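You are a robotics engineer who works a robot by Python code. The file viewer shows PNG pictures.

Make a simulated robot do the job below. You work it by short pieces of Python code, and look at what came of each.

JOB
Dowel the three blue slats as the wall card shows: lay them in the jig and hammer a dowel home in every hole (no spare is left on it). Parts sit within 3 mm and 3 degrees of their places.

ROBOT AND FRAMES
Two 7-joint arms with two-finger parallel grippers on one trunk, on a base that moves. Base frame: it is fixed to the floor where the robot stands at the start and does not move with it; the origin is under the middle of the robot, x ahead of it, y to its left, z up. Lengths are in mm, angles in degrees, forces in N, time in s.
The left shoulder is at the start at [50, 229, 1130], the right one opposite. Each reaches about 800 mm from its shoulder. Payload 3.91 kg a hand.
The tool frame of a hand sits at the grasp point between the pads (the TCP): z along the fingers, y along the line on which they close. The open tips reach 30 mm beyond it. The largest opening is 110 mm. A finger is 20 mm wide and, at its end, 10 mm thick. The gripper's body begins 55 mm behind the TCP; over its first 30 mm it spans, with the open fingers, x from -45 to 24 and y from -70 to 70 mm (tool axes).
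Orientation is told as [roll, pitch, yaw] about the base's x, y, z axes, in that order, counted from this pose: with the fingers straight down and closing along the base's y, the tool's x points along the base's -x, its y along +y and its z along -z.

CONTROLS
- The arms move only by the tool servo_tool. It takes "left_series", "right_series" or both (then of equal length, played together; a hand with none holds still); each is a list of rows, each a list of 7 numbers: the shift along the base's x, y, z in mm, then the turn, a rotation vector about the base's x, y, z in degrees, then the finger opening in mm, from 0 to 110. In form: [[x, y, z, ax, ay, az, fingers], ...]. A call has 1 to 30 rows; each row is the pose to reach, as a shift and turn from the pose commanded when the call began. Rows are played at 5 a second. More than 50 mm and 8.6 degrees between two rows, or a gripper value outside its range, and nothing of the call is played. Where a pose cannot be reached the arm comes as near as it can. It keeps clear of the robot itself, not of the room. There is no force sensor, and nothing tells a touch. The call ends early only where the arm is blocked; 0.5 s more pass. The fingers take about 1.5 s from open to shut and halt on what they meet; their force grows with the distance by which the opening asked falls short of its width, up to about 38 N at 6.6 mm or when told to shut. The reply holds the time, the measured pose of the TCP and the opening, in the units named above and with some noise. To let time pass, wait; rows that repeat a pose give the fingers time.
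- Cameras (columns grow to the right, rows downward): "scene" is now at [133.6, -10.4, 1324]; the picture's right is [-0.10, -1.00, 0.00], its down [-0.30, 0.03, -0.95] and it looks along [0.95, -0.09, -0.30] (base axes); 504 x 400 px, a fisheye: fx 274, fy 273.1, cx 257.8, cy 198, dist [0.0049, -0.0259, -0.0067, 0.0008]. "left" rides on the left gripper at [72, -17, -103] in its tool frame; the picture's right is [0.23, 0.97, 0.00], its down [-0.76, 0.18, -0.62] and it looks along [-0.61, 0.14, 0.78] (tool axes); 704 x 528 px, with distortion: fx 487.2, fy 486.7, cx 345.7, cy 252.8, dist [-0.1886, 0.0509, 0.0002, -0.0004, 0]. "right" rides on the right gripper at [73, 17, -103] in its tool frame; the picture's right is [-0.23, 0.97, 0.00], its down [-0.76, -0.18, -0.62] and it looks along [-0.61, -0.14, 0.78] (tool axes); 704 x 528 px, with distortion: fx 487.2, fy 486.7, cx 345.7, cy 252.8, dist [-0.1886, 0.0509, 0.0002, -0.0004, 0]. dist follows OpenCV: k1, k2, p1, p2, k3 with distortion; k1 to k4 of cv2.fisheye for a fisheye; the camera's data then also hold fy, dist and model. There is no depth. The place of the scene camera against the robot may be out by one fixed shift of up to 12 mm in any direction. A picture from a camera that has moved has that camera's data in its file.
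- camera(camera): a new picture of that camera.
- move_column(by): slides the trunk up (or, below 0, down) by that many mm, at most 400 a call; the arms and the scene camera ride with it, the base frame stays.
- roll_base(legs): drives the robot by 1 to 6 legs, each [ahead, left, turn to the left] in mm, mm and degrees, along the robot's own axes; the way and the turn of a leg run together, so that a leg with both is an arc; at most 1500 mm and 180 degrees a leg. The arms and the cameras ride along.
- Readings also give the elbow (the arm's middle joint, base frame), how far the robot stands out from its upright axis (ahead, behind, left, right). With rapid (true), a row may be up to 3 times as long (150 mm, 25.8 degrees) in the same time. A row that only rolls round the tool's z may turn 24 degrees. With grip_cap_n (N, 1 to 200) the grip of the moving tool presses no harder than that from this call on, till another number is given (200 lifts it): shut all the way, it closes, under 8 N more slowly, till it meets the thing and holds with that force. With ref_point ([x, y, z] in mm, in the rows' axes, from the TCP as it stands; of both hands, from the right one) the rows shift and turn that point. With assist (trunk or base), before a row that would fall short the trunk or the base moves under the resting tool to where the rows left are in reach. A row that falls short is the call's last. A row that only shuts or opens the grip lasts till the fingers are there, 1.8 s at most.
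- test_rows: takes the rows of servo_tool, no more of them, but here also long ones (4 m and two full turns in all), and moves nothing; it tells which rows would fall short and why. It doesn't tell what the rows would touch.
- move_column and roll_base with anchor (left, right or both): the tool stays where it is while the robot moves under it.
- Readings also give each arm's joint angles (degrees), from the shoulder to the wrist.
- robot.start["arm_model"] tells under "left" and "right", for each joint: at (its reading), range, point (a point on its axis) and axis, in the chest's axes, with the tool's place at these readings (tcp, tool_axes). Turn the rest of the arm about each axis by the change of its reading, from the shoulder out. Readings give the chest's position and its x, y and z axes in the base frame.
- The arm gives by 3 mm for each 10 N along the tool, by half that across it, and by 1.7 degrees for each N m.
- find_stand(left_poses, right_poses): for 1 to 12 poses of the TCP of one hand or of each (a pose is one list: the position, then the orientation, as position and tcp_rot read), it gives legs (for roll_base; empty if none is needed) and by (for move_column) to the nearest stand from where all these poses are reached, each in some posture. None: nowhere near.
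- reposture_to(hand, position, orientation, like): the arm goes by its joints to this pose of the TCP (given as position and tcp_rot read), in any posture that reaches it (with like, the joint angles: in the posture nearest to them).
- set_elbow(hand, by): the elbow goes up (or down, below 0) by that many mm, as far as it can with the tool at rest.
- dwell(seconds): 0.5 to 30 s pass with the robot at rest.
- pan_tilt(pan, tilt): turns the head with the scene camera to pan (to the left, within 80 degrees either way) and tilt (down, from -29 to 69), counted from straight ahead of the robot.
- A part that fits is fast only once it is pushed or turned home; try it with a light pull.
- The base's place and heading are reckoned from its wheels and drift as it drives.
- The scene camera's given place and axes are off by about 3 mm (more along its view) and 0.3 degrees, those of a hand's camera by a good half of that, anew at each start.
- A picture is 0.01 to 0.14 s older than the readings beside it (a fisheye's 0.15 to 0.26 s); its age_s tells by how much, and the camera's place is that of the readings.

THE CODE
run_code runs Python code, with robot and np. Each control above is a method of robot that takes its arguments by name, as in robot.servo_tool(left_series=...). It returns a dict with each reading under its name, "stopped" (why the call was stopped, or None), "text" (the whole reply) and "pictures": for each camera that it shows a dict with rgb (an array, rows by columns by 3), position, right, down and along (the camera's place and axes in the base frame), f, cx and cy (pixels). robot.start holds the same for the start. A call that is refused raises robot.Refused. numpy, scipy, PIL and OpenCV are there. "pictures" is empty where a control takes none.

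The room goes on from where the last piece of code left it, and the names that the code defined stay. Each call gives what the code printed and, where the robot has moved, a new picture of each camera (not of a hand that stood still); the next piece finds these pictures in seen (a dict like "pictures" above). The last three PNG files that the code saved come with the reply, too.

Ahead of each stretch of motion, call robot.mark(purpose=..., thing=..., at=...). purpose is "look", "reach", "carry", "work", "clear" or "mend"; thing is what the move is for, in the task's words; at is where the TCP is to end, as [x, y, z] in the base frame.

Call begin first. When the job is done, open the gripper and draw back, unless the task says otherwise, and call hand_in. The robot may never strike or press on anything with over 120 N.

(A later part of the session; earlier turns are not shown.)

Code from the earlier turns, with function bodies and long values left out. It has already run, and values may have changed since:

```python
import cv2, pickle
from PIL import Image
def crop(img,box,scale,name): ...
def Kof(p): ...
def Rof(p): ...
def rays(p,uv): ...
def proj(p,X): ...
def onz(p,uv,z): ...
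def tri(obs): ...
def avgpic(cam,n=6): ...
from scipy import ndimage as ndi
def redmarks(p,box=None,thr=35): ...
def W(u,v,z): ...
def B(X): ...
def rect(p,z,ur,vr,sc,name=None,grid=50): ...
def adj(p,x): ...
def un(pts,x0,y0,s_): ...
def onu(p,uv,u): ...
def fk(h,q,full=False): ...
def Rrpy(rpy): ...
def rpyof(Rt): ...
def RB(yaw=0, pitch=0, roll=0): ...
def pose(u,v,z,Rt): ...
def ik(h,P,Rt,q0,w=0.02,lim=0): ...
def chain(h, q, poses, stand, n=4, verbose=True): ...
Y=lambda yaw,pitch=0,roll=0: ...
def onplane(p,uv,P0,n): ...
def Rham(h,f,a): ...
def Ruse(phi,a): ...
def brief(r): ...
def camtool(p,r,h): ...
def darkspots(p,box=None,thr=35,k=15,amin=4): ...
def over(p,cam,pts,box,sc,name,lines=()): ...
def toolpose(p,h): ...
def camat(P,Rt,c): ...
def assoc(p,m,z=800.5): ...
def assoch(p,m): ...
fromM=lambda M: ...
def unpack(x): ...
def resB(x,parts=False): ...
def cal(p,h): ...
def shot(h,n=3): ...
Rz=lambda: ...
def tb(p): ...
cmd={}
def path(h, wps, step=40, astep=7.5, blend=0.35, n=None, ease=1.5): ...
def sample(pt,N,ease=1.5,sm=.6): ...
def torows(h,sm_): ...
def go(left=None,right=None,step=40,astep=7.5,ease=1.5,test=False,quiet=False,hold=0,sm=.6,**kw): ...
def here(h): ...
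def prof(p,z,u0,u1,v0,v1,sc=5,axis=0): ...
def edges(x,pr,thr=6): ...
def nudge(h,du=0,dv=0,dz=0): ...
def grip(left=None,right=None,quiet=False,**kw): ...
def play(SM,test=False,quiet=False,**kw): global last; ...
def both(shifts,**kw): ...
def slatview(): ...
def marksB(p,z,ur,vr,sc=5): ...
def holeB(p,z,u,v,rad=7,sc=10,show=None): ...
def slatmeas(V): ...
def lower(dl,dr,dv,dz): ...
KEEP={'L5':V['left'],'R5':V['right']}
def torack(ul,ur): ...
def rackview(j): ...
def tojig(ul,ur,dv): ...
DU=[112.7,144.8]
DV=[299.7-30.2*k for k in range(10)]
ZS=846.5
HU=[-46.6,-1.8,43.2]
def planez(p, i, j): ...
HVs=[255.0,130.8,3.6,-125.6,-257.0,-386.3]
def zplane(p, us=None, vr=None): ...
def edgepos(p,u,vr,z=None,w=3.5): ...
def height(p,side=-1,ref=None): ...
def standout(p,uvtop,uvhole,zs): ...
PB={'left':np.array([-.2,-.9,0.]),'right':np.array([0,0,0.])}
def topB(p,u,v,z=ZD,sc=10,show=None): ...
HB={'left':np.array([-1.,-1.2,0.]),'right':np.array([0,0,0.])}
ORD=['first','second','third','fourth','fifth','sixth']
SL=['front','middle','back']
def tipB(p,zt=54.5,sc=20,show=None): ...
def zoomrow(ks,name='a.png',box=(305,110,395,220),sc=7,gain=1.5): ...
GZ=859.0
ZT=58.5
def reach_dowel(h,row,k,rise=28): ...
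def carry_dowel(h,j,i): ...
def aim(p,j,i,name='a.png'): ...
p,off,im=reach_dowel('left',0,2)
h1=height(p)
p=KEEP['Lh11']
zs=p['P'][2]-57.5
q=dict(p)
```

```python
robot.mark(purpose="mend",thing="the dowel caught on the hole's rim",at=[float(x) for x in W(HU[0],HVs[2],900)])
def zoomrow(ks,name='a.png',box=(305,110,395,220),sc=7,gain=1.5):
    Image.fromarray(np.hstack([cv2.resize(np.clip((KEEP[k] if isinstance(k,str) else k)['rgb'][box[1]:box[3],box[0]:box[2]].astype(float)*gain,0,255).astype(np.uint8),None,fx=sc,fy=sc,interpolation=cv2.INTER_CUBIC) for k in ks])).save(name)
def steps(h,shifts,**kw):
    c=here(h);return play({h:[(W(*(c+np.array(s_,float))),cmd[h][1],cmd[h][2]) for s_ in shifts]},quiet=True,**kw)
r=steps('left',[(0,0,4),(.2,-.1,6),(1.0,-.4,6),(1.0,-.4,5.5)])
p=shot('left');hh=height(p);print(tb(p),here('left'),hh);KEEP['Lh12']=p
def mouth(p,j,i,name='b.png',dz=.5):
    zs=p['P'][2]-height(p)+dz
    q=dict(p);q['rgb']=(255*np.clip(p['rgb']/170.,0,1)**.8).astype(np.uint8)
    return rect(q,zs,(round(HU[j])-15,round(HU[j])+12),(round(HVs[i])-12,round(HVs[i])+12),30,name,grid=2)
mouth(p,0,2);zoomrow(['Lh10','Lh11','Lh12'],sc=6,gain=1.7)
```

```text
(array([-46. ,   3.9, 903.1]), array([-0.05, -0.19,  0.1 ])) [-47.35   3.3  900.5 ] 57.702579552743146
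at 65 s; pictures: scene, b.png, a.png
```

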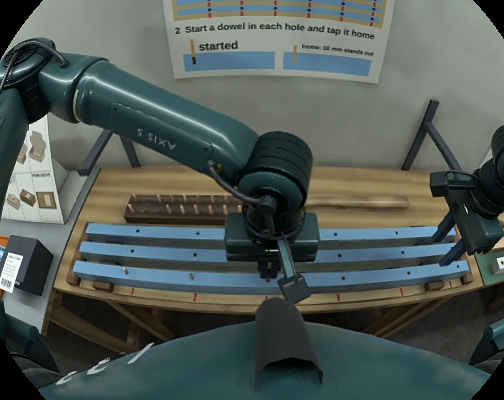

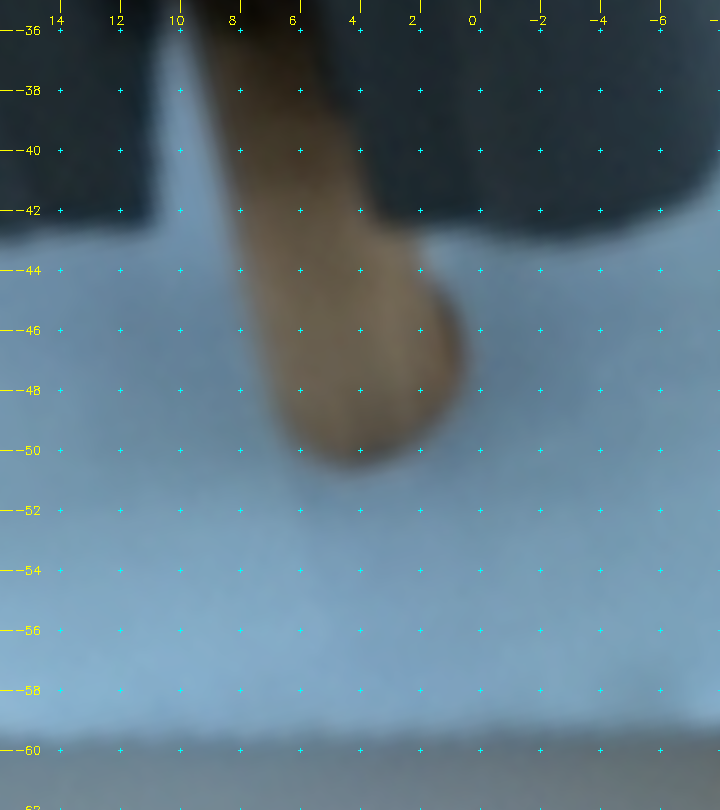

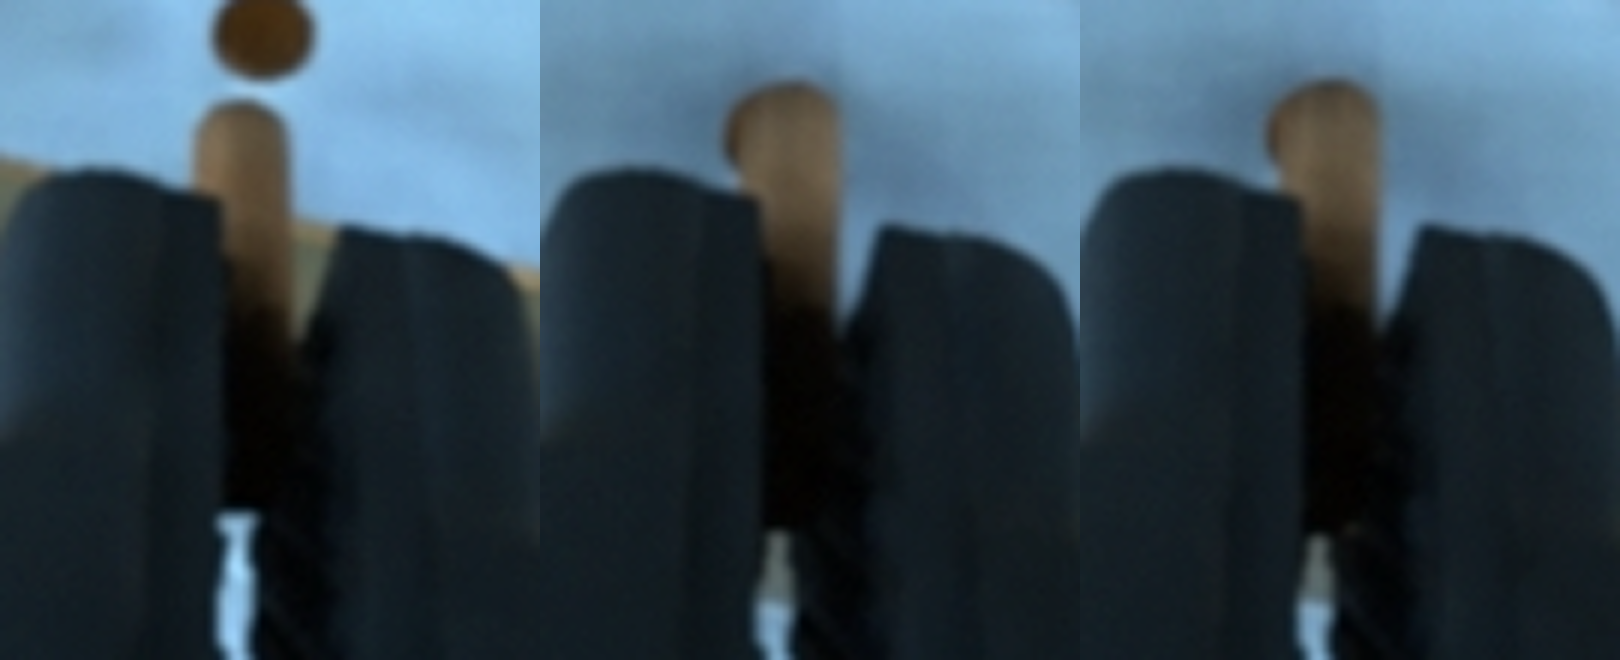

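```python
r=steps('left',[(0,0,3),(0,0,5)])
p=shot('left');hh=height(p);print(tb(p),here('left'),hh);KEEP['Lh13']=p
mouth(p,0,2);zoomrow(['Lh10','Lh12','Lh13'],sc=6,gain=1.7)
print(tipB(p,zt=57.7))
```

```text
(array([-46.8,   3.7, 906.5]), array([-0.04, -0.1 ,  0.18])) [-47.35   3.3  905.5 ] 60.73136080381781
(array([-48.70608055,   3.41327163, 848.81052801]), np.float64(4.879276664125869), array([-2. , -0.2]))
at 65 s; pictures: scene, left, b.png, a.png
```

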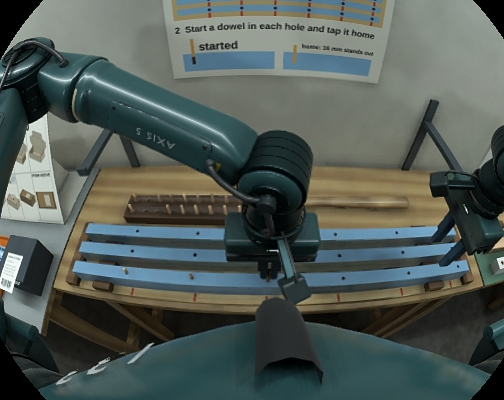

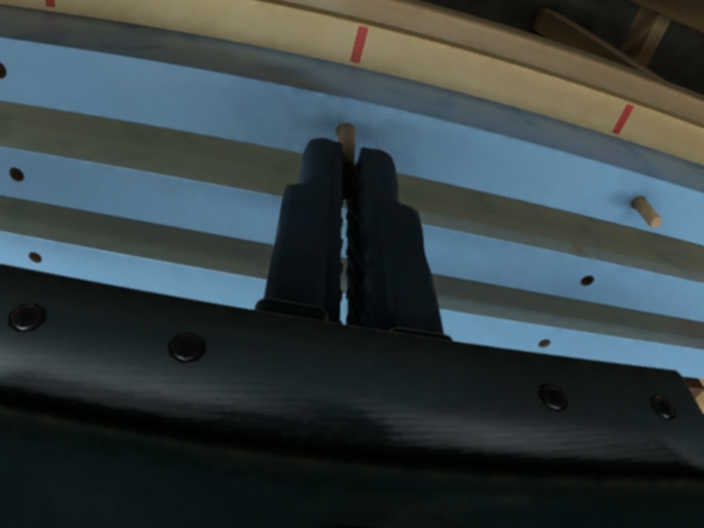

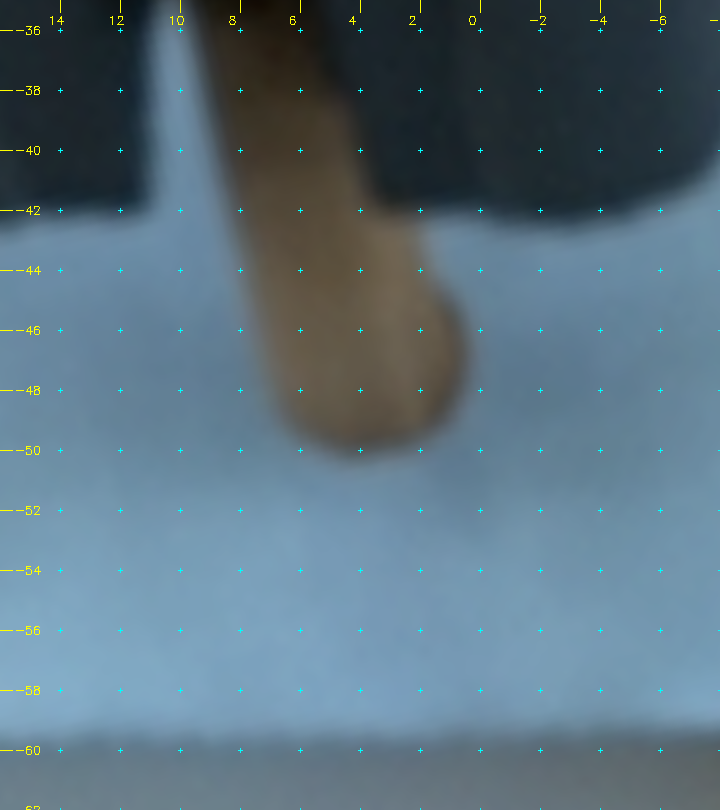

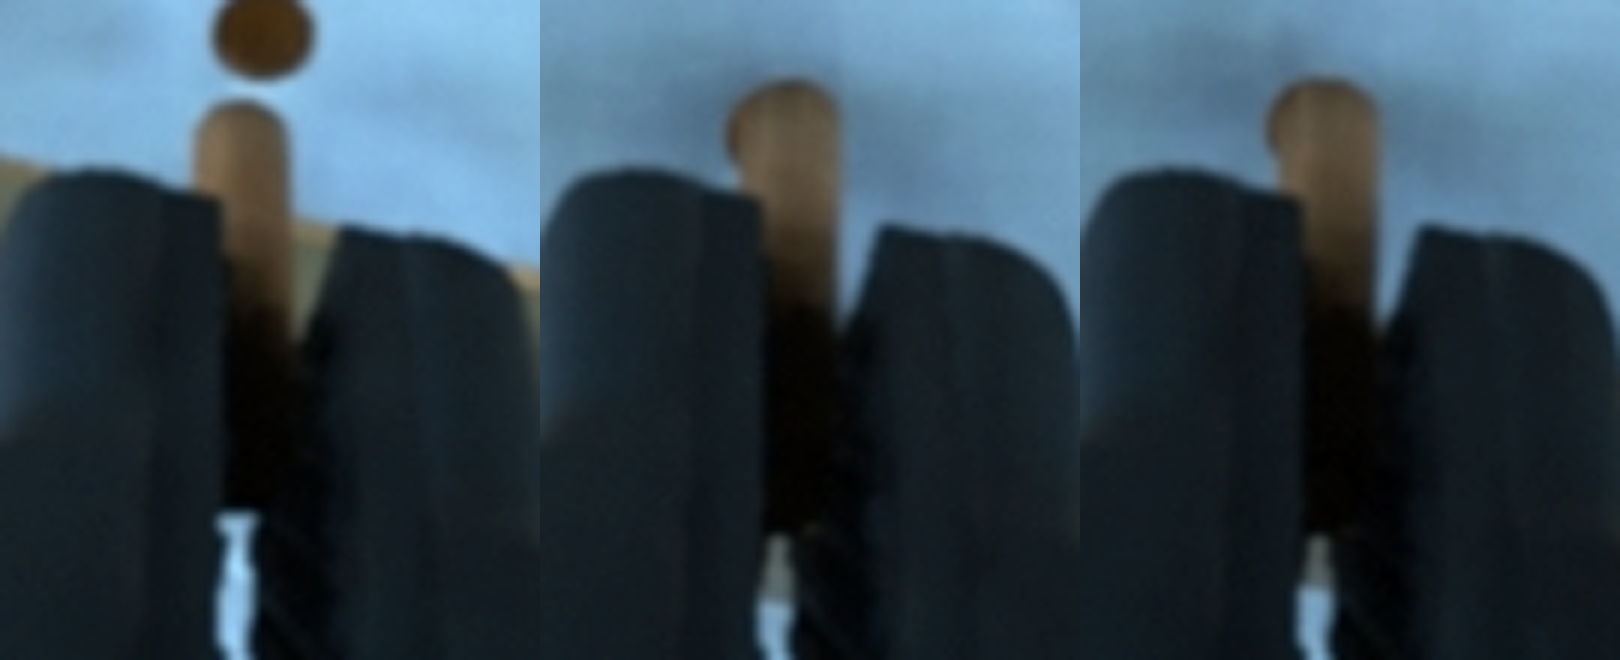

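```python
r=steps('left',[(1.7,-.25,0),(1.7,-.25,-1.5),(1.7,-.25,-3.5),(1.7,-.25,-6)])
p=shot('left');hh=height(p);print(tb(p),here('left'),hh);KEEP['Lh14']=p
mouth(p,0,2);zoomrow(['Lh10','Lh13','Lh14'],sc=6,gain=1.7)
```

```text
(array([-45.3,   3.6, 899.8]), array([-0.03, -0.18,  0.23])) [-45.65   3.05 899.5 ] 53.957659952449205
at 66 s; pictures: scene, left, b.png, a.png
```

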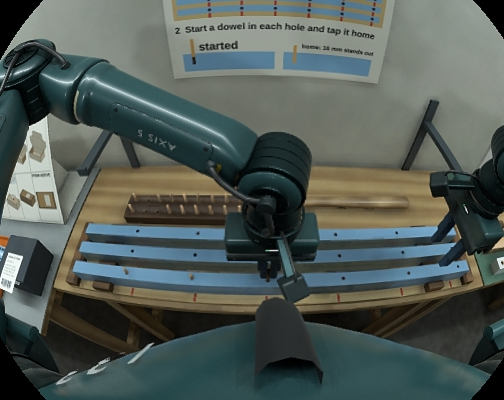

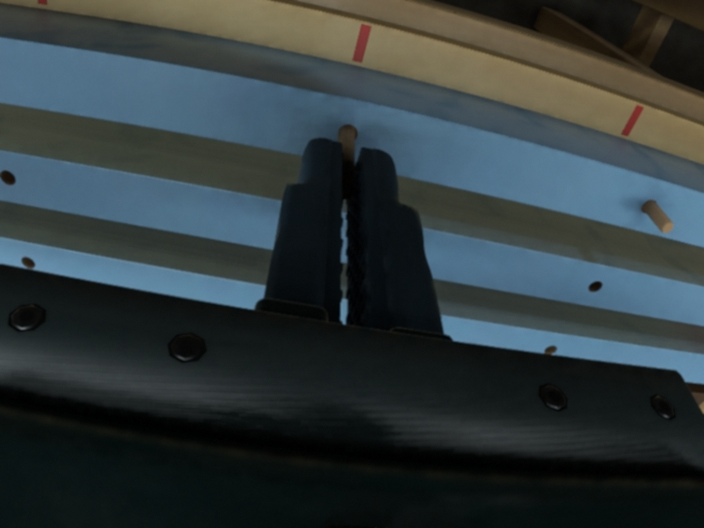

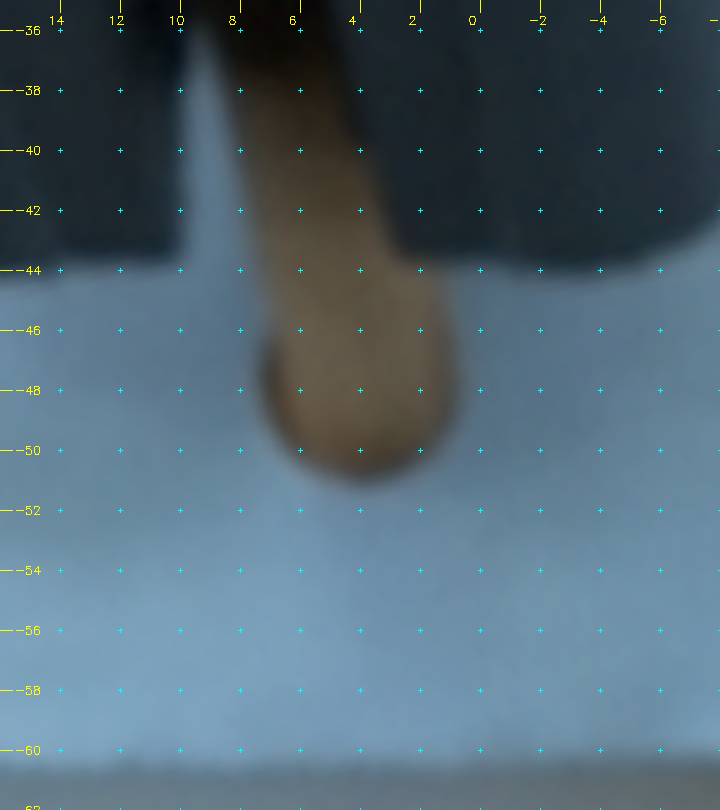

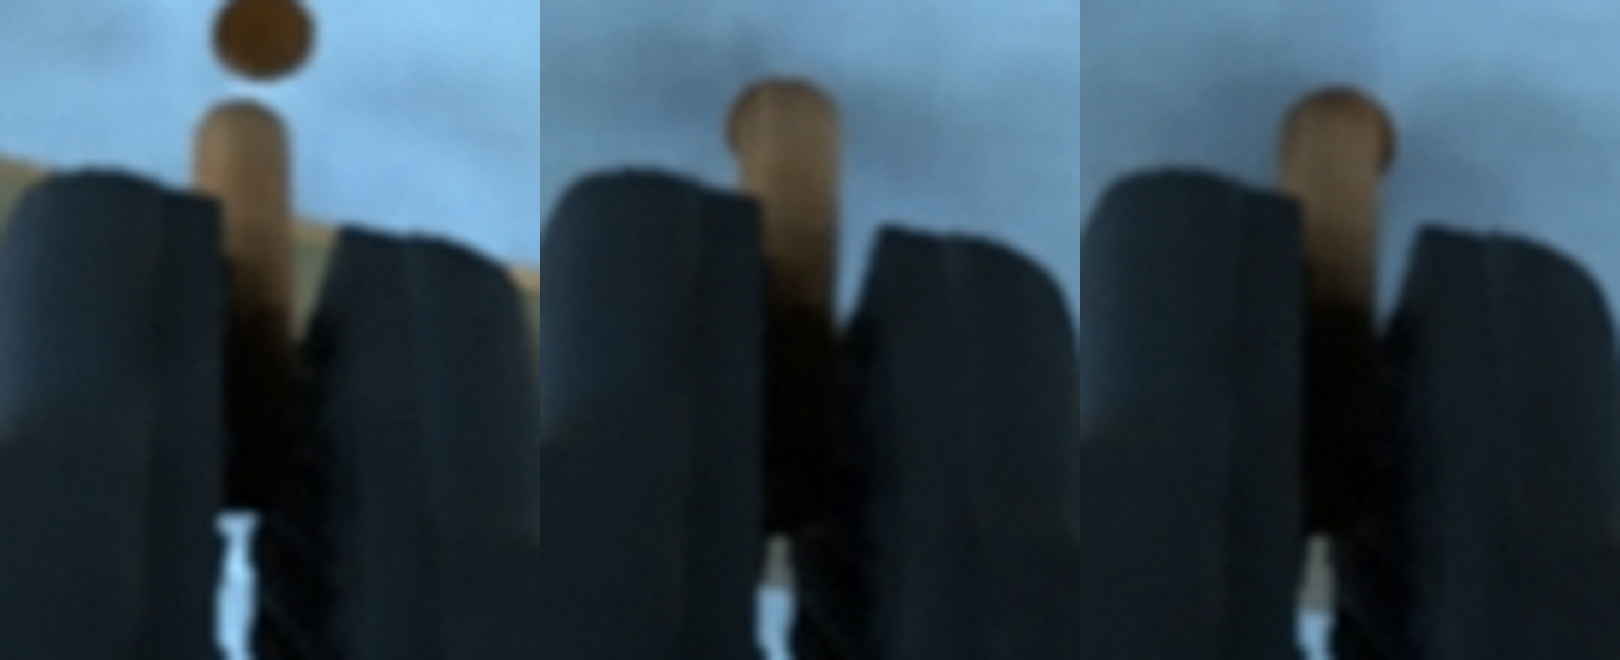

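```python
robot.mark(purpose="work",thing="start the dowel in the front slat's third hole",at=[float(x) for x in W(HU[0],HVs[2],879)])
r=steps('left',[(-.4,.1,-4),(-.9,.2,-10),(-1.4,.2,-16),(-1.6,.2,-21),(-1.6,.2,-24.8)])
p=shot('left');hh=height(p);print(tb(p),here('left'),hh);KEEP['Lh15']=p
zoomrow(['Lh14','Lh15'],sc=7,gain=2.2)
```

```text
(array([-47. ,   4. , 878.5]), array([-0.04, -0.47,  0.23])) [-47.25   3.25 874.7 ] 33.07010523850036
at 68 s; pictures: scene, left, a.png
```

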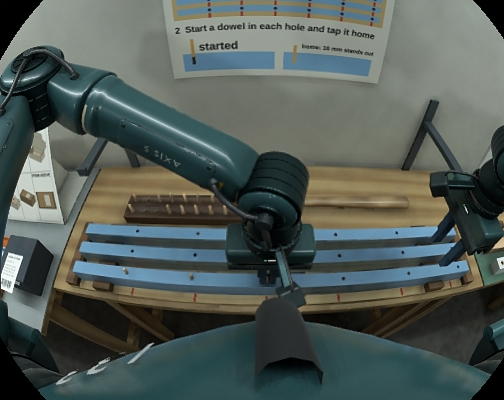

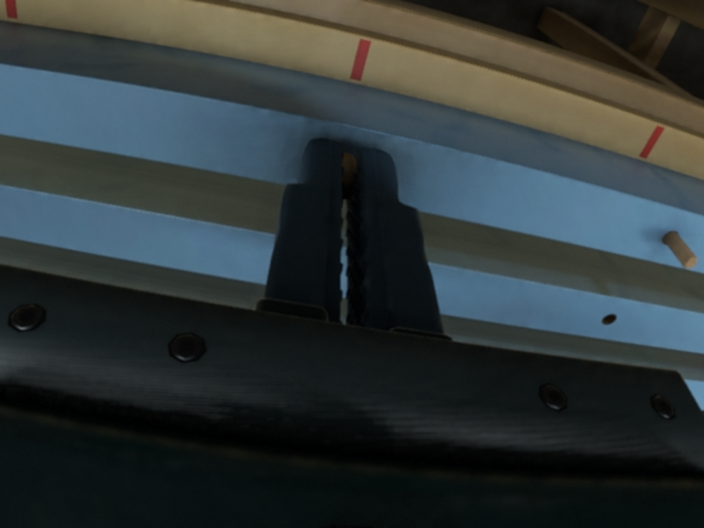

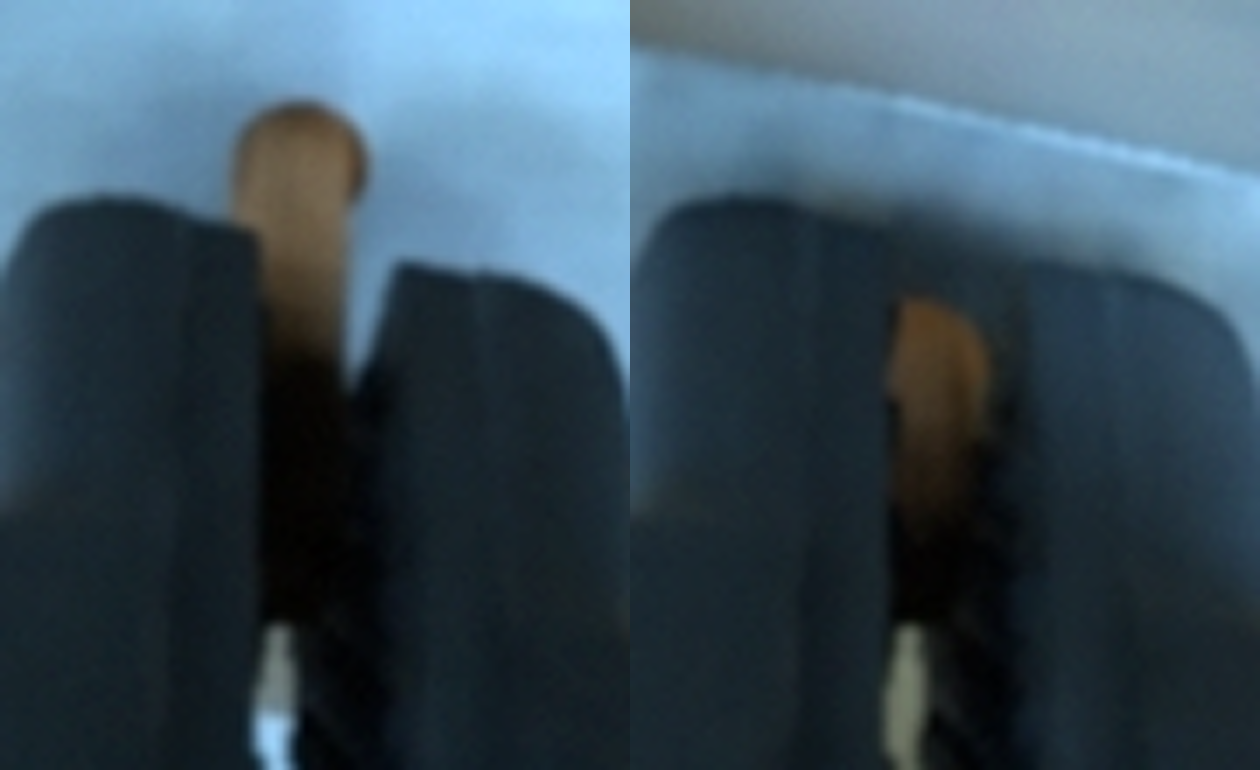

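```python
robot.mark(purpose="work",thing="try the dowel with a light pull",at=[float(x) for x in W(HU[0],HVs[2],881)])
r=steps('left',[(0,0,3.5),(0,0,7)])
p=shot('left');hh=height(p);print(tb(p),here('left'),hh);KEEP['Lh16']=p
zoomrow(['Lh15','Lh16'],sc=7,gain=2.2)
for k in ('Lh15','Lh16'):
    q=KEEP[k];zs=q['P'][2]-33.2;print([round(edgepos(q,u,(-50,-22),z=zs),2) for u in (-60.5,-35.5,-15.5,9.5)])
```

```text
(array([-45.8,   2.8, 880.5]), array([-0.05, -0.4 ,  0.12])) [-47.25   3.25 881.7 ] 34.0404038511779
[np.float64(-60.76), np.float64(-36.21), np.float64(-15.58), np.float64(9.1)]
[np.float64(-60.42), np.float64(-36.11), np.float64(-15.51), np.float64(8.94)]
at 68 s; pictures: scene, a.png
```

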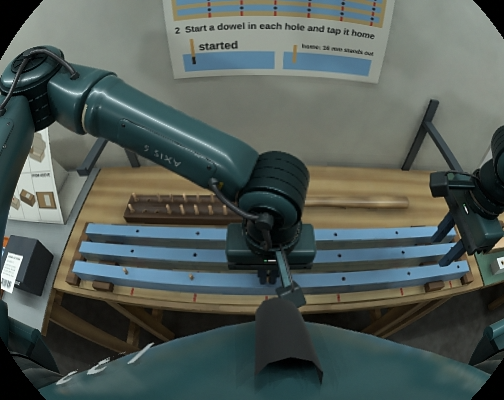

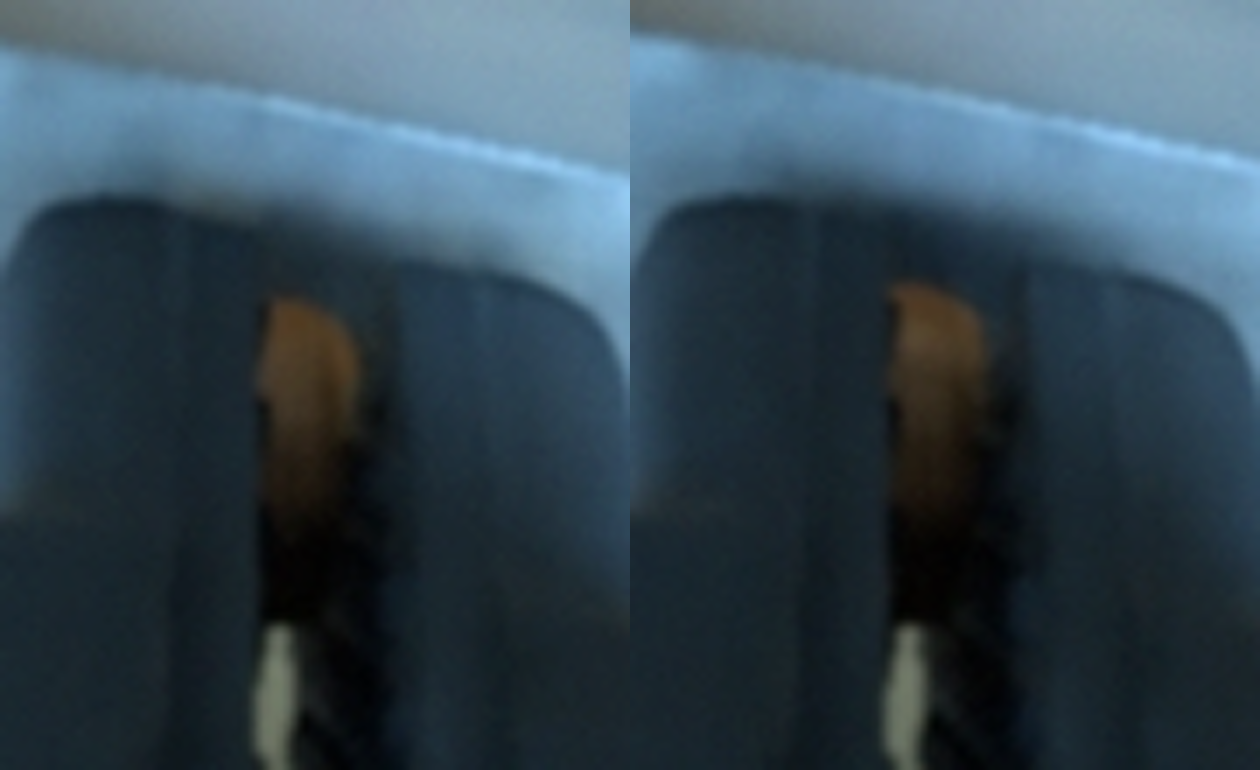

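```python
r=steps('left',[(0,0,3.5)])
p=shot('left');hh=height(p);print(tb(p),here('left'),hh);KEEP['Lh17']=p
zoomrow(['Lh15','Lh16','Lh17'],sc=6,gain=2.2)
for k in ('Lh15','Lh16','Lh17'):
    q=KEEP[k];zs=q['P'][2]-33.2;print([round(edgepos(q,u,(-50,-22),z=zs),2) for u in (-60.5,-35.5,-15.5,9.5)],np.round(marksB(q,q['P'][2]-73,(-90,-50),(-10,15)),2))
```

```text
(array([-46.8,   5. , 883. ]), array([-0.02, -0.4 ,  0.23])) [-47.25   3.25 885.2 ] 37.920714594965716
[np.float64(-60.76), np.float64(-36.21), np.float64(-15.58), np.float64(9.1)] [[-70.     4.25  13.98   3.49]]
[np.float64(-60.42), np.float64(-36.11), np.float64(-15.51), np.float64(8.94)] [[-69.23   3.03  13.85   3.44]]
[np.float64(-62.66), np.float64(-38.62), np.float64(-18.63), np.float64(11.61)] [[-70.9    4.79  13.64   3.37]]
at 69 s; pictures: scene, left, a.png
```

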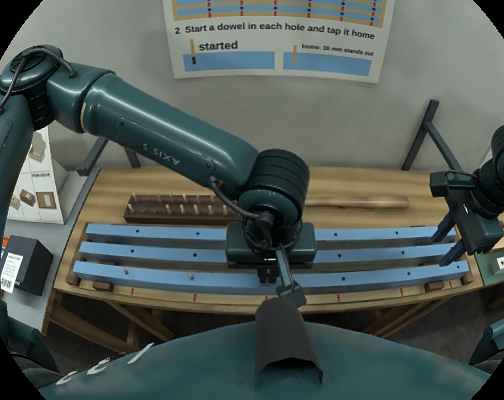

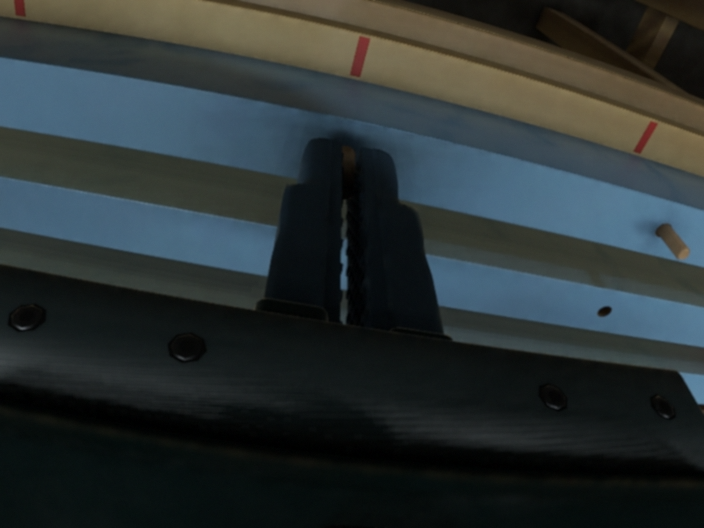

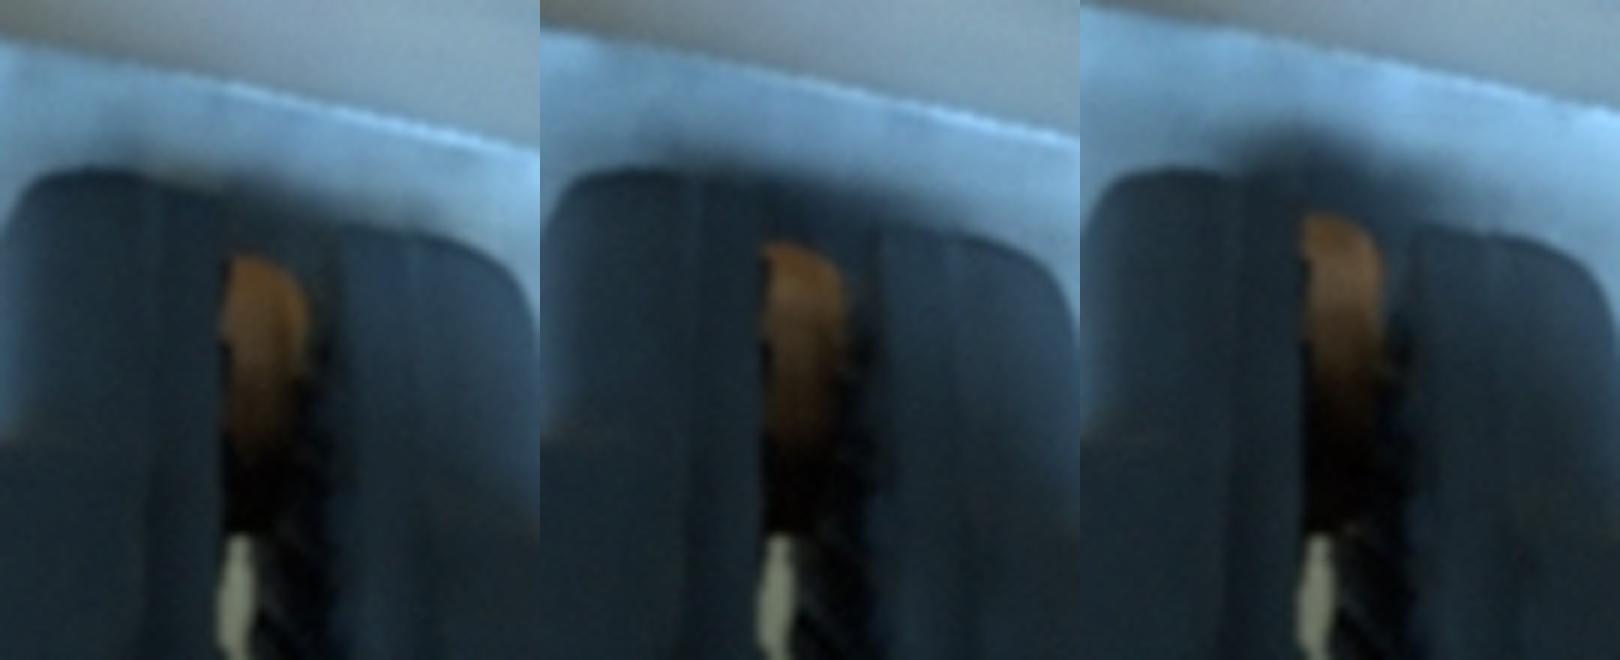

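```python
r=steps('left',[(0,0,-4),(0,0,-6)])
robot.mark(purpose="clear",thing="the started dowel",at=[float(x) for x in W(HU[0],HVs[2],912)])
r=grip(left=18,quiet=True)
def edge_c(p,u,vr,z,w=3.0):
    x,pr=prof(p,z,u-w,u+w,vr[0],vr[1],sc=20);g=np.abs(ndi.gaussian_filter1d(pr[:,2],5,order=1));i=np.argmax(g[8:-8])+8
    a,b,c_=g[i-1:i+2];return x[i]-(.5*(a-c_)/(a-2*b+c_))/20
def vis(p,X,h):
    uv=proj(p,X)[0]
    lim=(262+uv[0]*.15) if h=='left' else (365-uv[0]*.155)
    return 14<uv[0]<690 and 14<uv[1]<lim-10
def zfit(p,j,i,h):
    # slat-top height, from the spacing of the holes left and right of the hand, and from the slats' edges
    est=[];wt=[];z0=846.0;cz=p['position'][2];T=B(p['P'])
    for jj in range(3):
        hs={}
        for ii in (i-1,i,i+1):
            if 0<=ii<6 and (ii!=i or (jj==j and p.get('free'))) and (jj,ii) not in DONE and vis(p,W(HU[jj],HVs[ii],z0),h):
                b=holeB(p,z0,HU[jj],HVs[ii],rad=8)
                if b is not None and 5.6<b[2]<7.2 and 5.6<b[3]<7.2: hs[ii]=b
        if len(hs)>1:
            a,b=min(hs),max(hs);k=(HVs[a]-HVs[b])/np.linalg.norm(hs[a][:2]-hs[b][:2]);est.append(cz-(cz-z0)*k);wt.append(b-a)
    return est,wt
def ring(p,z,c0,rad,span=88,rng=(2.2,2.2),show=None):
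    # centre of a hole whose far side may be hidden: best blue-to-brown step along its near rim
    sc=20;ur=(c0[0]-8,c0[0]+8);vr=(c0[1]-8,c0[1]+8);im=rect(p,z,ur,vr,sc,grid=0).astype(float)
    bl=ndi.gaussian_filter(im[...,2],2);d=np.array(c0[:2])-B(p['position'])[:2];d/=np.linalg.norm(d)
    ang=np.radians(np.linspace(-span,span,37));dirs=-np.c_[d[0]*np.cos(ang)-d[1]*np.sin(ang),d[0]*np.sin(ang)+d[1]*np.cos(ang)]
    gu,gv=np.meshgrid(np.arange(-rng[0],rng[0],.05),np.arange(-rng[1],rng[1],.05),indexing='ij');Cc=np.stack([gu+c0[0],gv+c0[1]],-1)[:,:,None,:]
    f=lambda P: ndi.map_coordinates(bl,[(ur[1]-P[...,0])*sc,(vr[1]-P[...,1])*sc],order=1,mode='nearest')
    s_=np.sqrt(np.clip(f(Cc+dirs*(rad+.3))-f(Cc+dirs*(rad-.3)),0,None)).mean(-1)
    k=np.unravel_index(np.argmax(s_),s_.shape);c=Cc[k][0]
    if show is not None:
        o=np.clip(im*1.6,0,255).astype(np.uint8);cv2.circle(o,(int((vr[1]-c[1])*sc),int((ur[1]-c[0])*sc)),int(rad*sc),(255,0,0),1);show.append(o)
    return c,s_[k]
def slatedges(p,j,z,h):
    T=B(p['P']);o=[]
    for sg in (-1,1):
        vr=sorted((T[1]+sg*24,T[1]+sg*45)) if T[1]+sg*45>-412 else sorted((T[1]+sg*24,T[1]+sg*29))
        o.append([edge_c(p,HU[j]-.6+e,vr,z,w=3.5) for e in (-12.3,12.3)])
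    return np.mean(o,0)
DONE=set()
for k,i in (('Lh1',0),('Lh2',0),('Lh7',1),('Lh10',2),('Lh11',2),('Lh13',2),('Lh14',2)):
    p=KEEP[k];p['free']=k in('Lh1','Lh7','Lh10');DONE={(0,x) for x in range(i)}
    e,w_=zfit(p,0,i,'left');zs=np.average(e,weights=w_) if e else p['P'][2]-height(p)+.4
    c,s_=ring(p,zs,(HU[0]-.5,HVs[i]),3.25);ed=slatedges(p,0,zs,'left')
    print(k,'z',np.round(e,2),'edge z %.2f'%(p['P'][2]-height(p)),'ring',np.round(c,2),round(s_,1),'edges',np.round(ed,2),'mid %.2f'%ed.mean(),'blob',np.round(holeB(p,zs,HU[0],HVs[i],rad=8),2) if p['free'] else '')
DONE={(0,0),(0,1),(0,2)}
```

```text
Lh1 z [846.17] edge z 846.13 ring [-47.3  255.05] 8.1 edges [-59.84 -35.11] mid -47.48 blob [-47.32 255.02   6.41   6.4 ]
Lh2 z [] edge z 845.57 ring [-47.05 254.7 ] 7.5 edges [-59.59 -34.9 ] mid -47.24 blob 
Lh7 z [846.25 845.86 845.91] edge z 845.60 ring [-46.5 130.2] 7.7 edges [-59.1  -34.39] mid -46.74 blob [-46.48 130.18   6.59   6.42]
Lh10 z [846.48 846.1  846.14] edge z 845.46 ring [-47.1    3.15] 7.7 edges [-59.6  -35.04] mid -47.32 blob [-47.16   3.08   6.39   6.43]
Lh11 z [] edge z 844.83 ring [-48.25   3.95] 5.1 edges [-60.22 -35.57] mid -47.89 blob 
Lh13 z [846.51] edge z 845.78 ring [-47.15   3.7 ] 5.3 edges [-59.46 -34.86] mid -47.16 blob 
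Lh14 z [] edge z 845.86 ring [-47.9    3.95] 5.7 edges [-60.26 -35.6 ] mid -47.93 blob
at 70 s; pictures: scene, left
```

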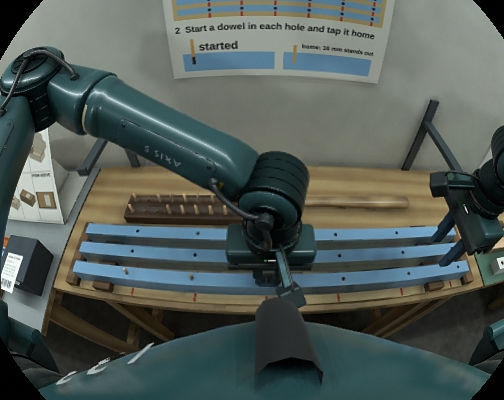

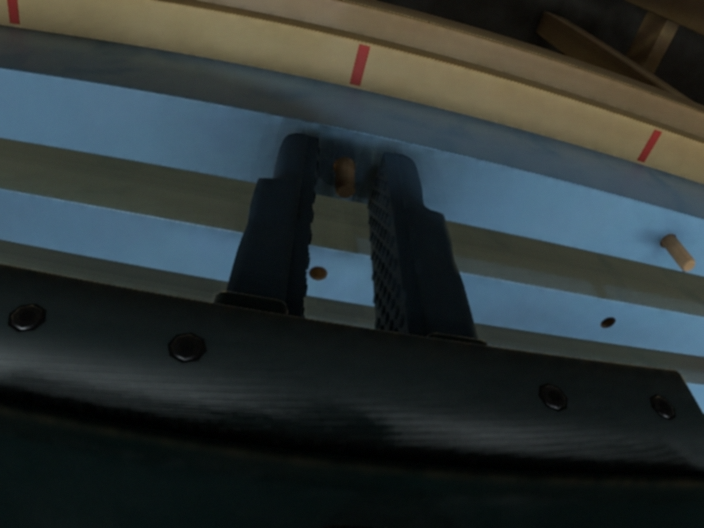

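```python
GZ=857.0;ZT=56.6
def zslat(p,j,i,h,own=True):
    z0=846.0;cz=p['position'][2];est=[];wt=[]
    for jj in range(j,3):
        hs={}
        for ii in (i-1,i,i+1):
            if not 0<=ii<6 or (ii==i and (jj!=j or not own)) or not vis(p,W(HU[jj],HVs[ii],z0),h): continue
            c,s_=ring(p,z0,(HU[jj]-.5,HVs[ii]),3.25,span=88 if (ii==i or (jj,ii) in DONE) else 180,rng=(3.2,3.6))
            if s_>5: hs[ii]=c
        if len(hs)>1:
            a,b=min(hs),max(hs);k=(HVs[a]-HVs[b])/np.linalg.norm(hs[a]-hs[b]);est.append(cz-(cz-z0)*k);wt.append((b-a)**2)
    ed=slatedges(p,j,z0,h);ze=cz-(cz-z0)*24.65/(ed[1]-ed[0])
    return (np.average(est+[ze],weights=wt+[.25])),np.round(est,2),round(ze,2)
def start_dowel(h,j,i,p):
    zs,es,ze=zslat(p,j,i,h);sh=[]
    t,sc_,off=tipB(p,zt=ZT,show=sh);ho,s_=ring(p,zs,(HU[j]-.5,HVs[i]),3.25,rng=(3.2,3.6),show=sh)
    tipT=p['Rt'].T@(W(*t)-p['P']);gap=t[2]-zs;cor=ho-t[:2]
    print('A zs %.2f'%zs,es,ze,'tip',np.round(tipT,2),'%.1f'%sc_,'hole',np.round(ho,2),'%.1f'%s_,'gap %.1f'%gap,'cor',np.round(cor,2))
    assert 10<gap<20 and np.linalg.norm(cor)<5 and sc_>4 and s_>5
    robot.mark(purpose="work",thing=f"start the dowel in the {SL[j]} slat's {ORD[i]} hole",at=[float(x) for x in W(HU[j],HVs[i],882)])
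    go(**{h:[(nudge(h,cor[0],cor[1],-(gap-4.5)),None,None)]},step=10,quiet=True)
    ST.update(tipT=tipT,sh=sh,corA=cor)
    return enter(h,j,i)
def enter(h,j,i):
    tipT=ST['tipT'];sh=ST['sh']
    p=shot(h);zs,es,ze=zslat(p,j,i,h);t=B(p['P']+p['Rt']@tipT);gap=t[2]-zs
    ho,s_=ring(p,zs,(HU[j]-.5,HVs[i]),3.25,rng=(3.2,3.6),show=sh);cor=ho-t[:2];ed=slatedges(p,j,zs,h)
    print('B zs %.2f'%zs,es,ze,'hole',np.round(ho,2),'%.1f'%s_,'mid %.2f'%ed.mean(),'gap %.1f'%gap,'cor',np.round(cor,2));ST['pB']=p
    assert 1.5<gap<8 and np.linalg.norm(cor)<2.5 and abs(ho[0]-.2-ed.mean())<.7
    a,b=cor
    steps(h,[(a,b,-1),(a,b,-gap+1),(a,b,-gap-1.5),(a,b,-gap-5)])
    p=shot(h);zs,es,ze=zslat(p,j,i,h);t=B(p['P']+p['Rt']@tipT);dep=zs-t[2];ST['pC']=p
    ho,s_=ring(p,zs,(HU[j]-.5,HVs[i]),3.25,rng=(3.2,3.6),show=sh)
    print('C zs %.2f'%zs,es,ze,'depth %.1f'%dep,'hole-tip',np.round(ho-t[:2],2))
    Image.fromarray(np.hstack([cv2.resize(x,(320,320)) for x in sh[-4:]])).save('a.png')
    if dep<2.8: print('NOT IN');return False
    e=np.clip((ho-t[:2])*.5,-.5,.5)
    go(**{h:[(nudge(h,e[0],e[1],-(20.5-dep)),None,None)]},step=9,quiet=True)
    robot.mark(purpose="clear",thing="the started dowel",at=[float(x) for x in W(HU[j],HVs[i],912)])
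    grip(**{h:18},quiet=True);DONE.add((j,i));p=shot(h);KEEP['in%d%d'%(j,i)]=p
    return True
ST={}
def cycle(h,row,k,j,i):
    p,off,im=reach_dowel(h,row,k);KEEP['at%d%d'%(row,k)]=p
    if abs(off[1])>1.2 or abs(off[0])>3:
        assert abs(off[1])<4 and abs(off[0])<5
        steps(h,[(off[0] if abs(off[0])>3 else 0,off[1],0)])
    p=carry_dowel(h,j,i);ST['pA']=p
    return start_dowel(h,j,i,p)
print(cycle('left',1,2,1,0))
```

```text
at dowel 1 2 cmd [144.1 238.4 857. ] tcp [144.6 239.  855.8] offset [-0.21 -0.2 ] w 5.1 stopped None
over hole 1 0 width 4.2 4.2 cmd [ -2.8 253.8 917.1] (array([ -2.3, 253.1, 917. ]), array([-0.08,  0.13,  0.17])) stopped None
A zs 845.55 [845.58] 845.44 tip [-0.1  0.2 56.6] 7.5 hole [ -2.85 254.45] 8.1 gap 14.9 cor [-0.48  1.21]
B zs 846.54 [] 846.54 hole [ -2.95 255.2 ] 7.9 mid -3.09 gap 4.5 cor [-0.78 -0.56]
C zs 846.52 [] 846.52 depth 2.1 hole-tip [-0.38  0.09]
NOT IN
False
at 78 s; pictures: scene, left, a.png
```

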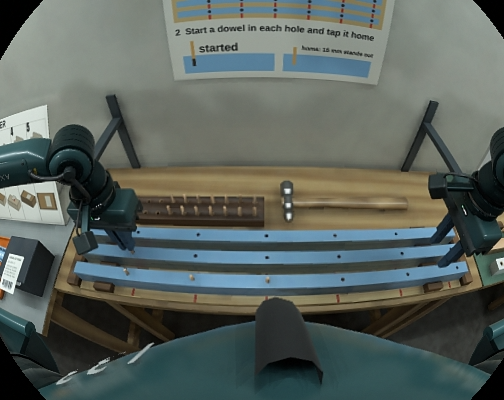

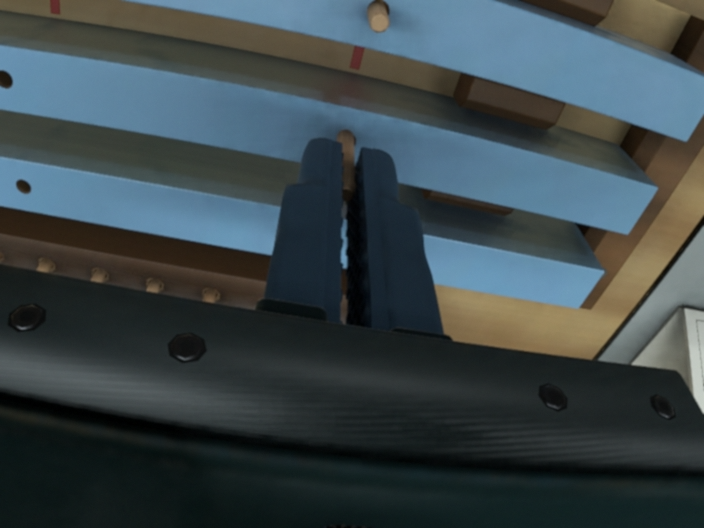

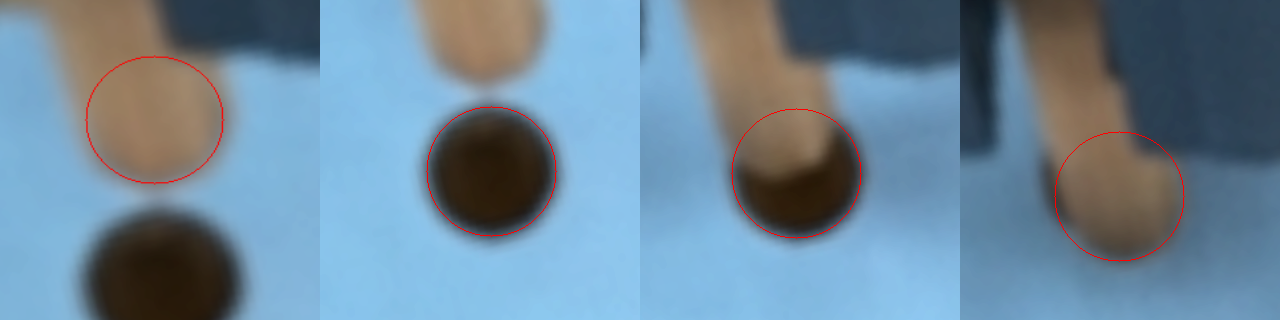

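```python
def hspan(p,j,h):
    # slat-top height from the widest pair of slat edges in view
    T=B(p['P']);z0=846.0;cz=p['position'][2];sg=-1 if T[1]>-300 else 1;vr=sorted((T[1]+sg*24,T[1]+sg*48))
    E=[]
    for jj in range(3):
        for e in (-12.3,12.3):
            u=HU[jj]-.8+e
            if all(vis(p,W(u+du,v,z0),h) for du in (-3,3) for v in vr): E.append((jj,e,edge_c(p,u,vr,z0,w=4)))
    return E
for k in ('pA','pB','pC'):
    p=ST[k];print(k,tb(p),[(a,b,round(c,2)) for a,b,c in hspan(p,1,'left')])
    print('   back hole col1',ring(p,846,(HU[2]-.5,HVs[1]),3.25,span=180,rng=(3.2,3.6)))
for k in ('Lh1','Lh2','Lh3'):
    p=KEEP[k];print(k,tb(p),[(a,b,round(c,2)) for a,b,c in hspan(p,0,'left')])
zoomrow([ST['pA'],ST['pB'],ST['pC']],sc=12,gain=1.6,box=(325,105,370,175))
```

```text
pA (array([ -2.3, 253.1, 917. ]), array([-0.08,  0.13,  0.17])) [(1, -12.3, np.float64(-15.5)), (1, 12.3, np.float64(9.01)), (2, -12.3, np.float64(29.54)), (2, 12.3, np.float64(54.19))]
   back hole col1 (array([ 42.1 , 131.35]), np.float64(7.593069263903601))
pB (array([ -2.2, 255.7, 907.7]), array([-0.1 ,  0.07,  0.15])) [(1, -12.3, np.float64(-15.21)), (1, 12.3, np.float64(9.46)), (2, -12.3, np.float64(30.06)), (2, 12.3, np.float64(55.08))]
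   back hole col1 (array([ 42.7, 131.4]), np.float64(7.799379604021197))
pC (array([ -3.8, 254.8, 901. ]), array([-0.01,  0.03,  0.15])) [(1, -12.3, np.float64(-15.37)), (1, 12.3, np.float64(9.33)), (2, -12.3, np.float64(29.89)), (2, 12.3, np.float64(54.91))]
   back hole col1 (array([ 42.55, 131.8 ]), np.float64(7.72095526091285))
Lh1 (array([-47.1, 256.4, 915.8]), array([-0.12, -0.06,  0.21])) [(0, -12.3, np.float64(-59.7)), (0, 12.3, np.float64(-34.99)), (1, -12.3, np.float64(-14.66)), (1, 12.3, np.float64(10.16)), (2, -12.3, np.float64(30.58))]
Lh2 (array([-46.9, 254.4, 903.6]), array([-0.09, -0.11,  0.12])) [(0, -12.3, np.float64(-59.56)), (0, 12.3, np.float64(-34.92)), (1, -12.3, np.float64(-14.69)), (1, 12.3, np.float64(10.06)), (2, -12.3, np.float64(30.35))]
Lh3 (array([-47.1, 254.6, 892. ]), array([-0.09, -0.06,  0.09])) [(0, -12.3, np.float64(-61.05)), (0, 12.3, np.float64(-36.43)), (1, -12.3, np.float64(-16.25)), (1, 12.3, np.float64(8.45))]
at 78 s; pictures: a.png
```

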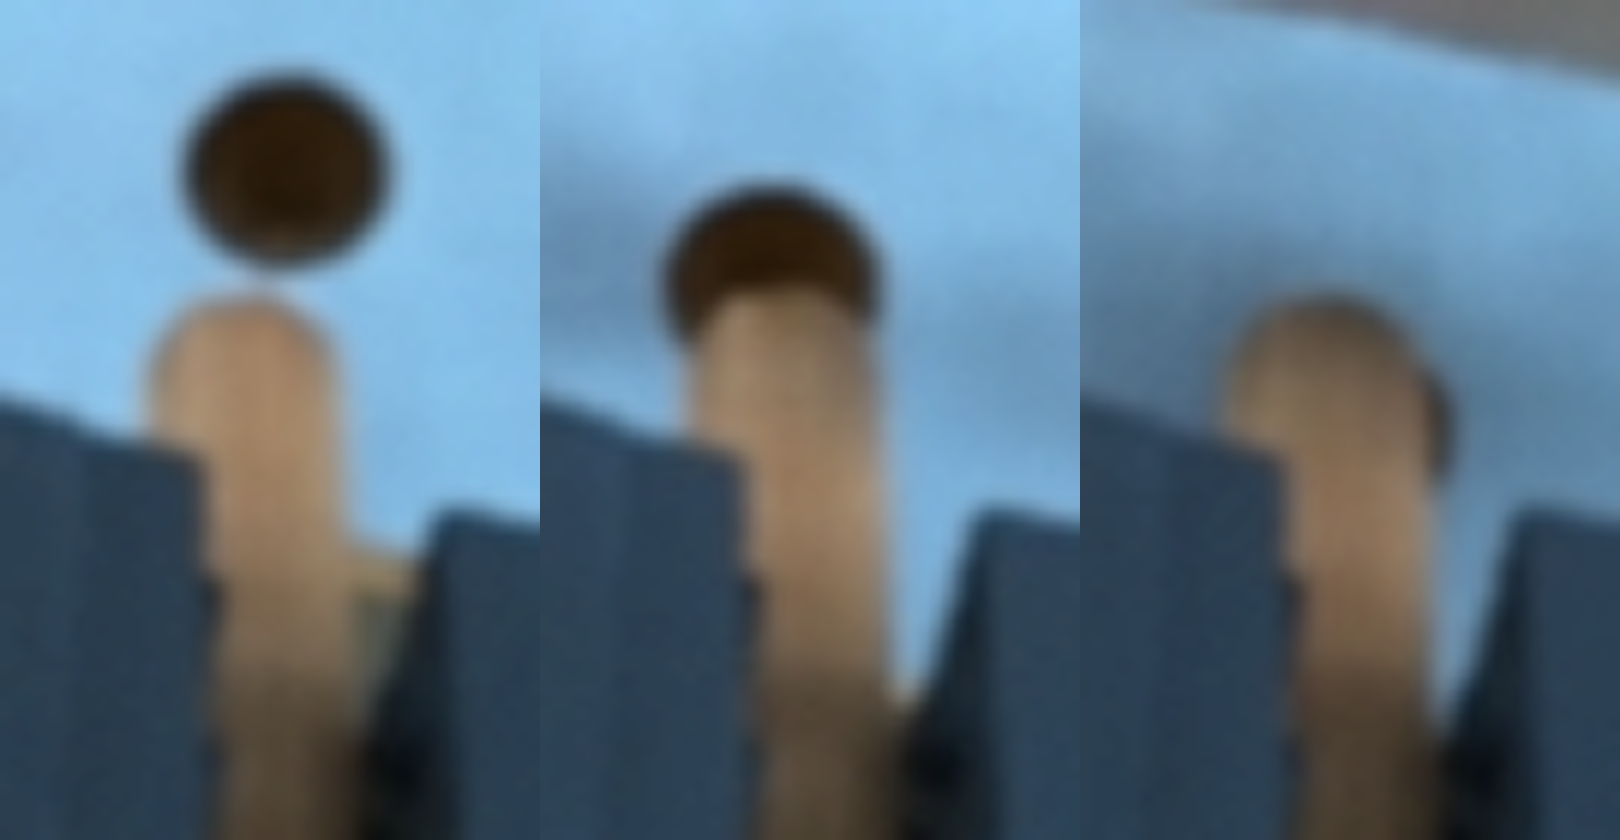

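```python
robot.mark(purpose="mend",thing="the dowel caught on the hole's rim",at=[float(x) for x in W(HU[1],HVs[0],896)])
def state(p,j,i,h,span,tipT,show=None):
    E=hspan(p,j,h);cz=p['position'][2]
    e0=[c for a,b,c in E if (a,b)==span[0]][0];e1=[c for a,b,c in E if (a,b)==span[1]][0]
    zs=cz-(cz-846)*span[2]/(e1-e0);t=B(p['P']+p['Rt']@tipT)
    ho,s_=ring(p,zs,(HU[j]-.5,HVs[i]),3.25,rng=(3.2,3.6),show=show);ed=slatedges(p,j,zs,h)
    print('cmd',np.round(here(h),2),'read',np.round(B(p['P']),2),'zs %.2f gap %.2f'%(zs,t[2]-zs),'hole',np.round(ho,2),'%.1f'%s_,'mid %.2f'%ed.mean(),'hole-tip',np.round(ho-t[:2],2))
    return ho-t[:2],t[2]-zs
span=((1,-12.3),(2,12.3),69.86);tipT=np.array([1.0,-.05,54.1])
steps('left',[(0,0,3.5),(1.1,.6,5.0)])
sh=[];p=shot('left');cor,gap=state(p,1,0,'left',span,tipT,sh);Image.fromarray(sh[0]).save('a.png')
```

```text
cmd [ -2.96 255.05 902.2 ] read [ -2.4  256.01 901.9 ] zs 845.78 gap 2.02 hole [ -2.9  255.65] 6.5 mid -2.91 hole-tip [ 0.63 -0.24]
at 79 s; pictures: scene, a.png
```

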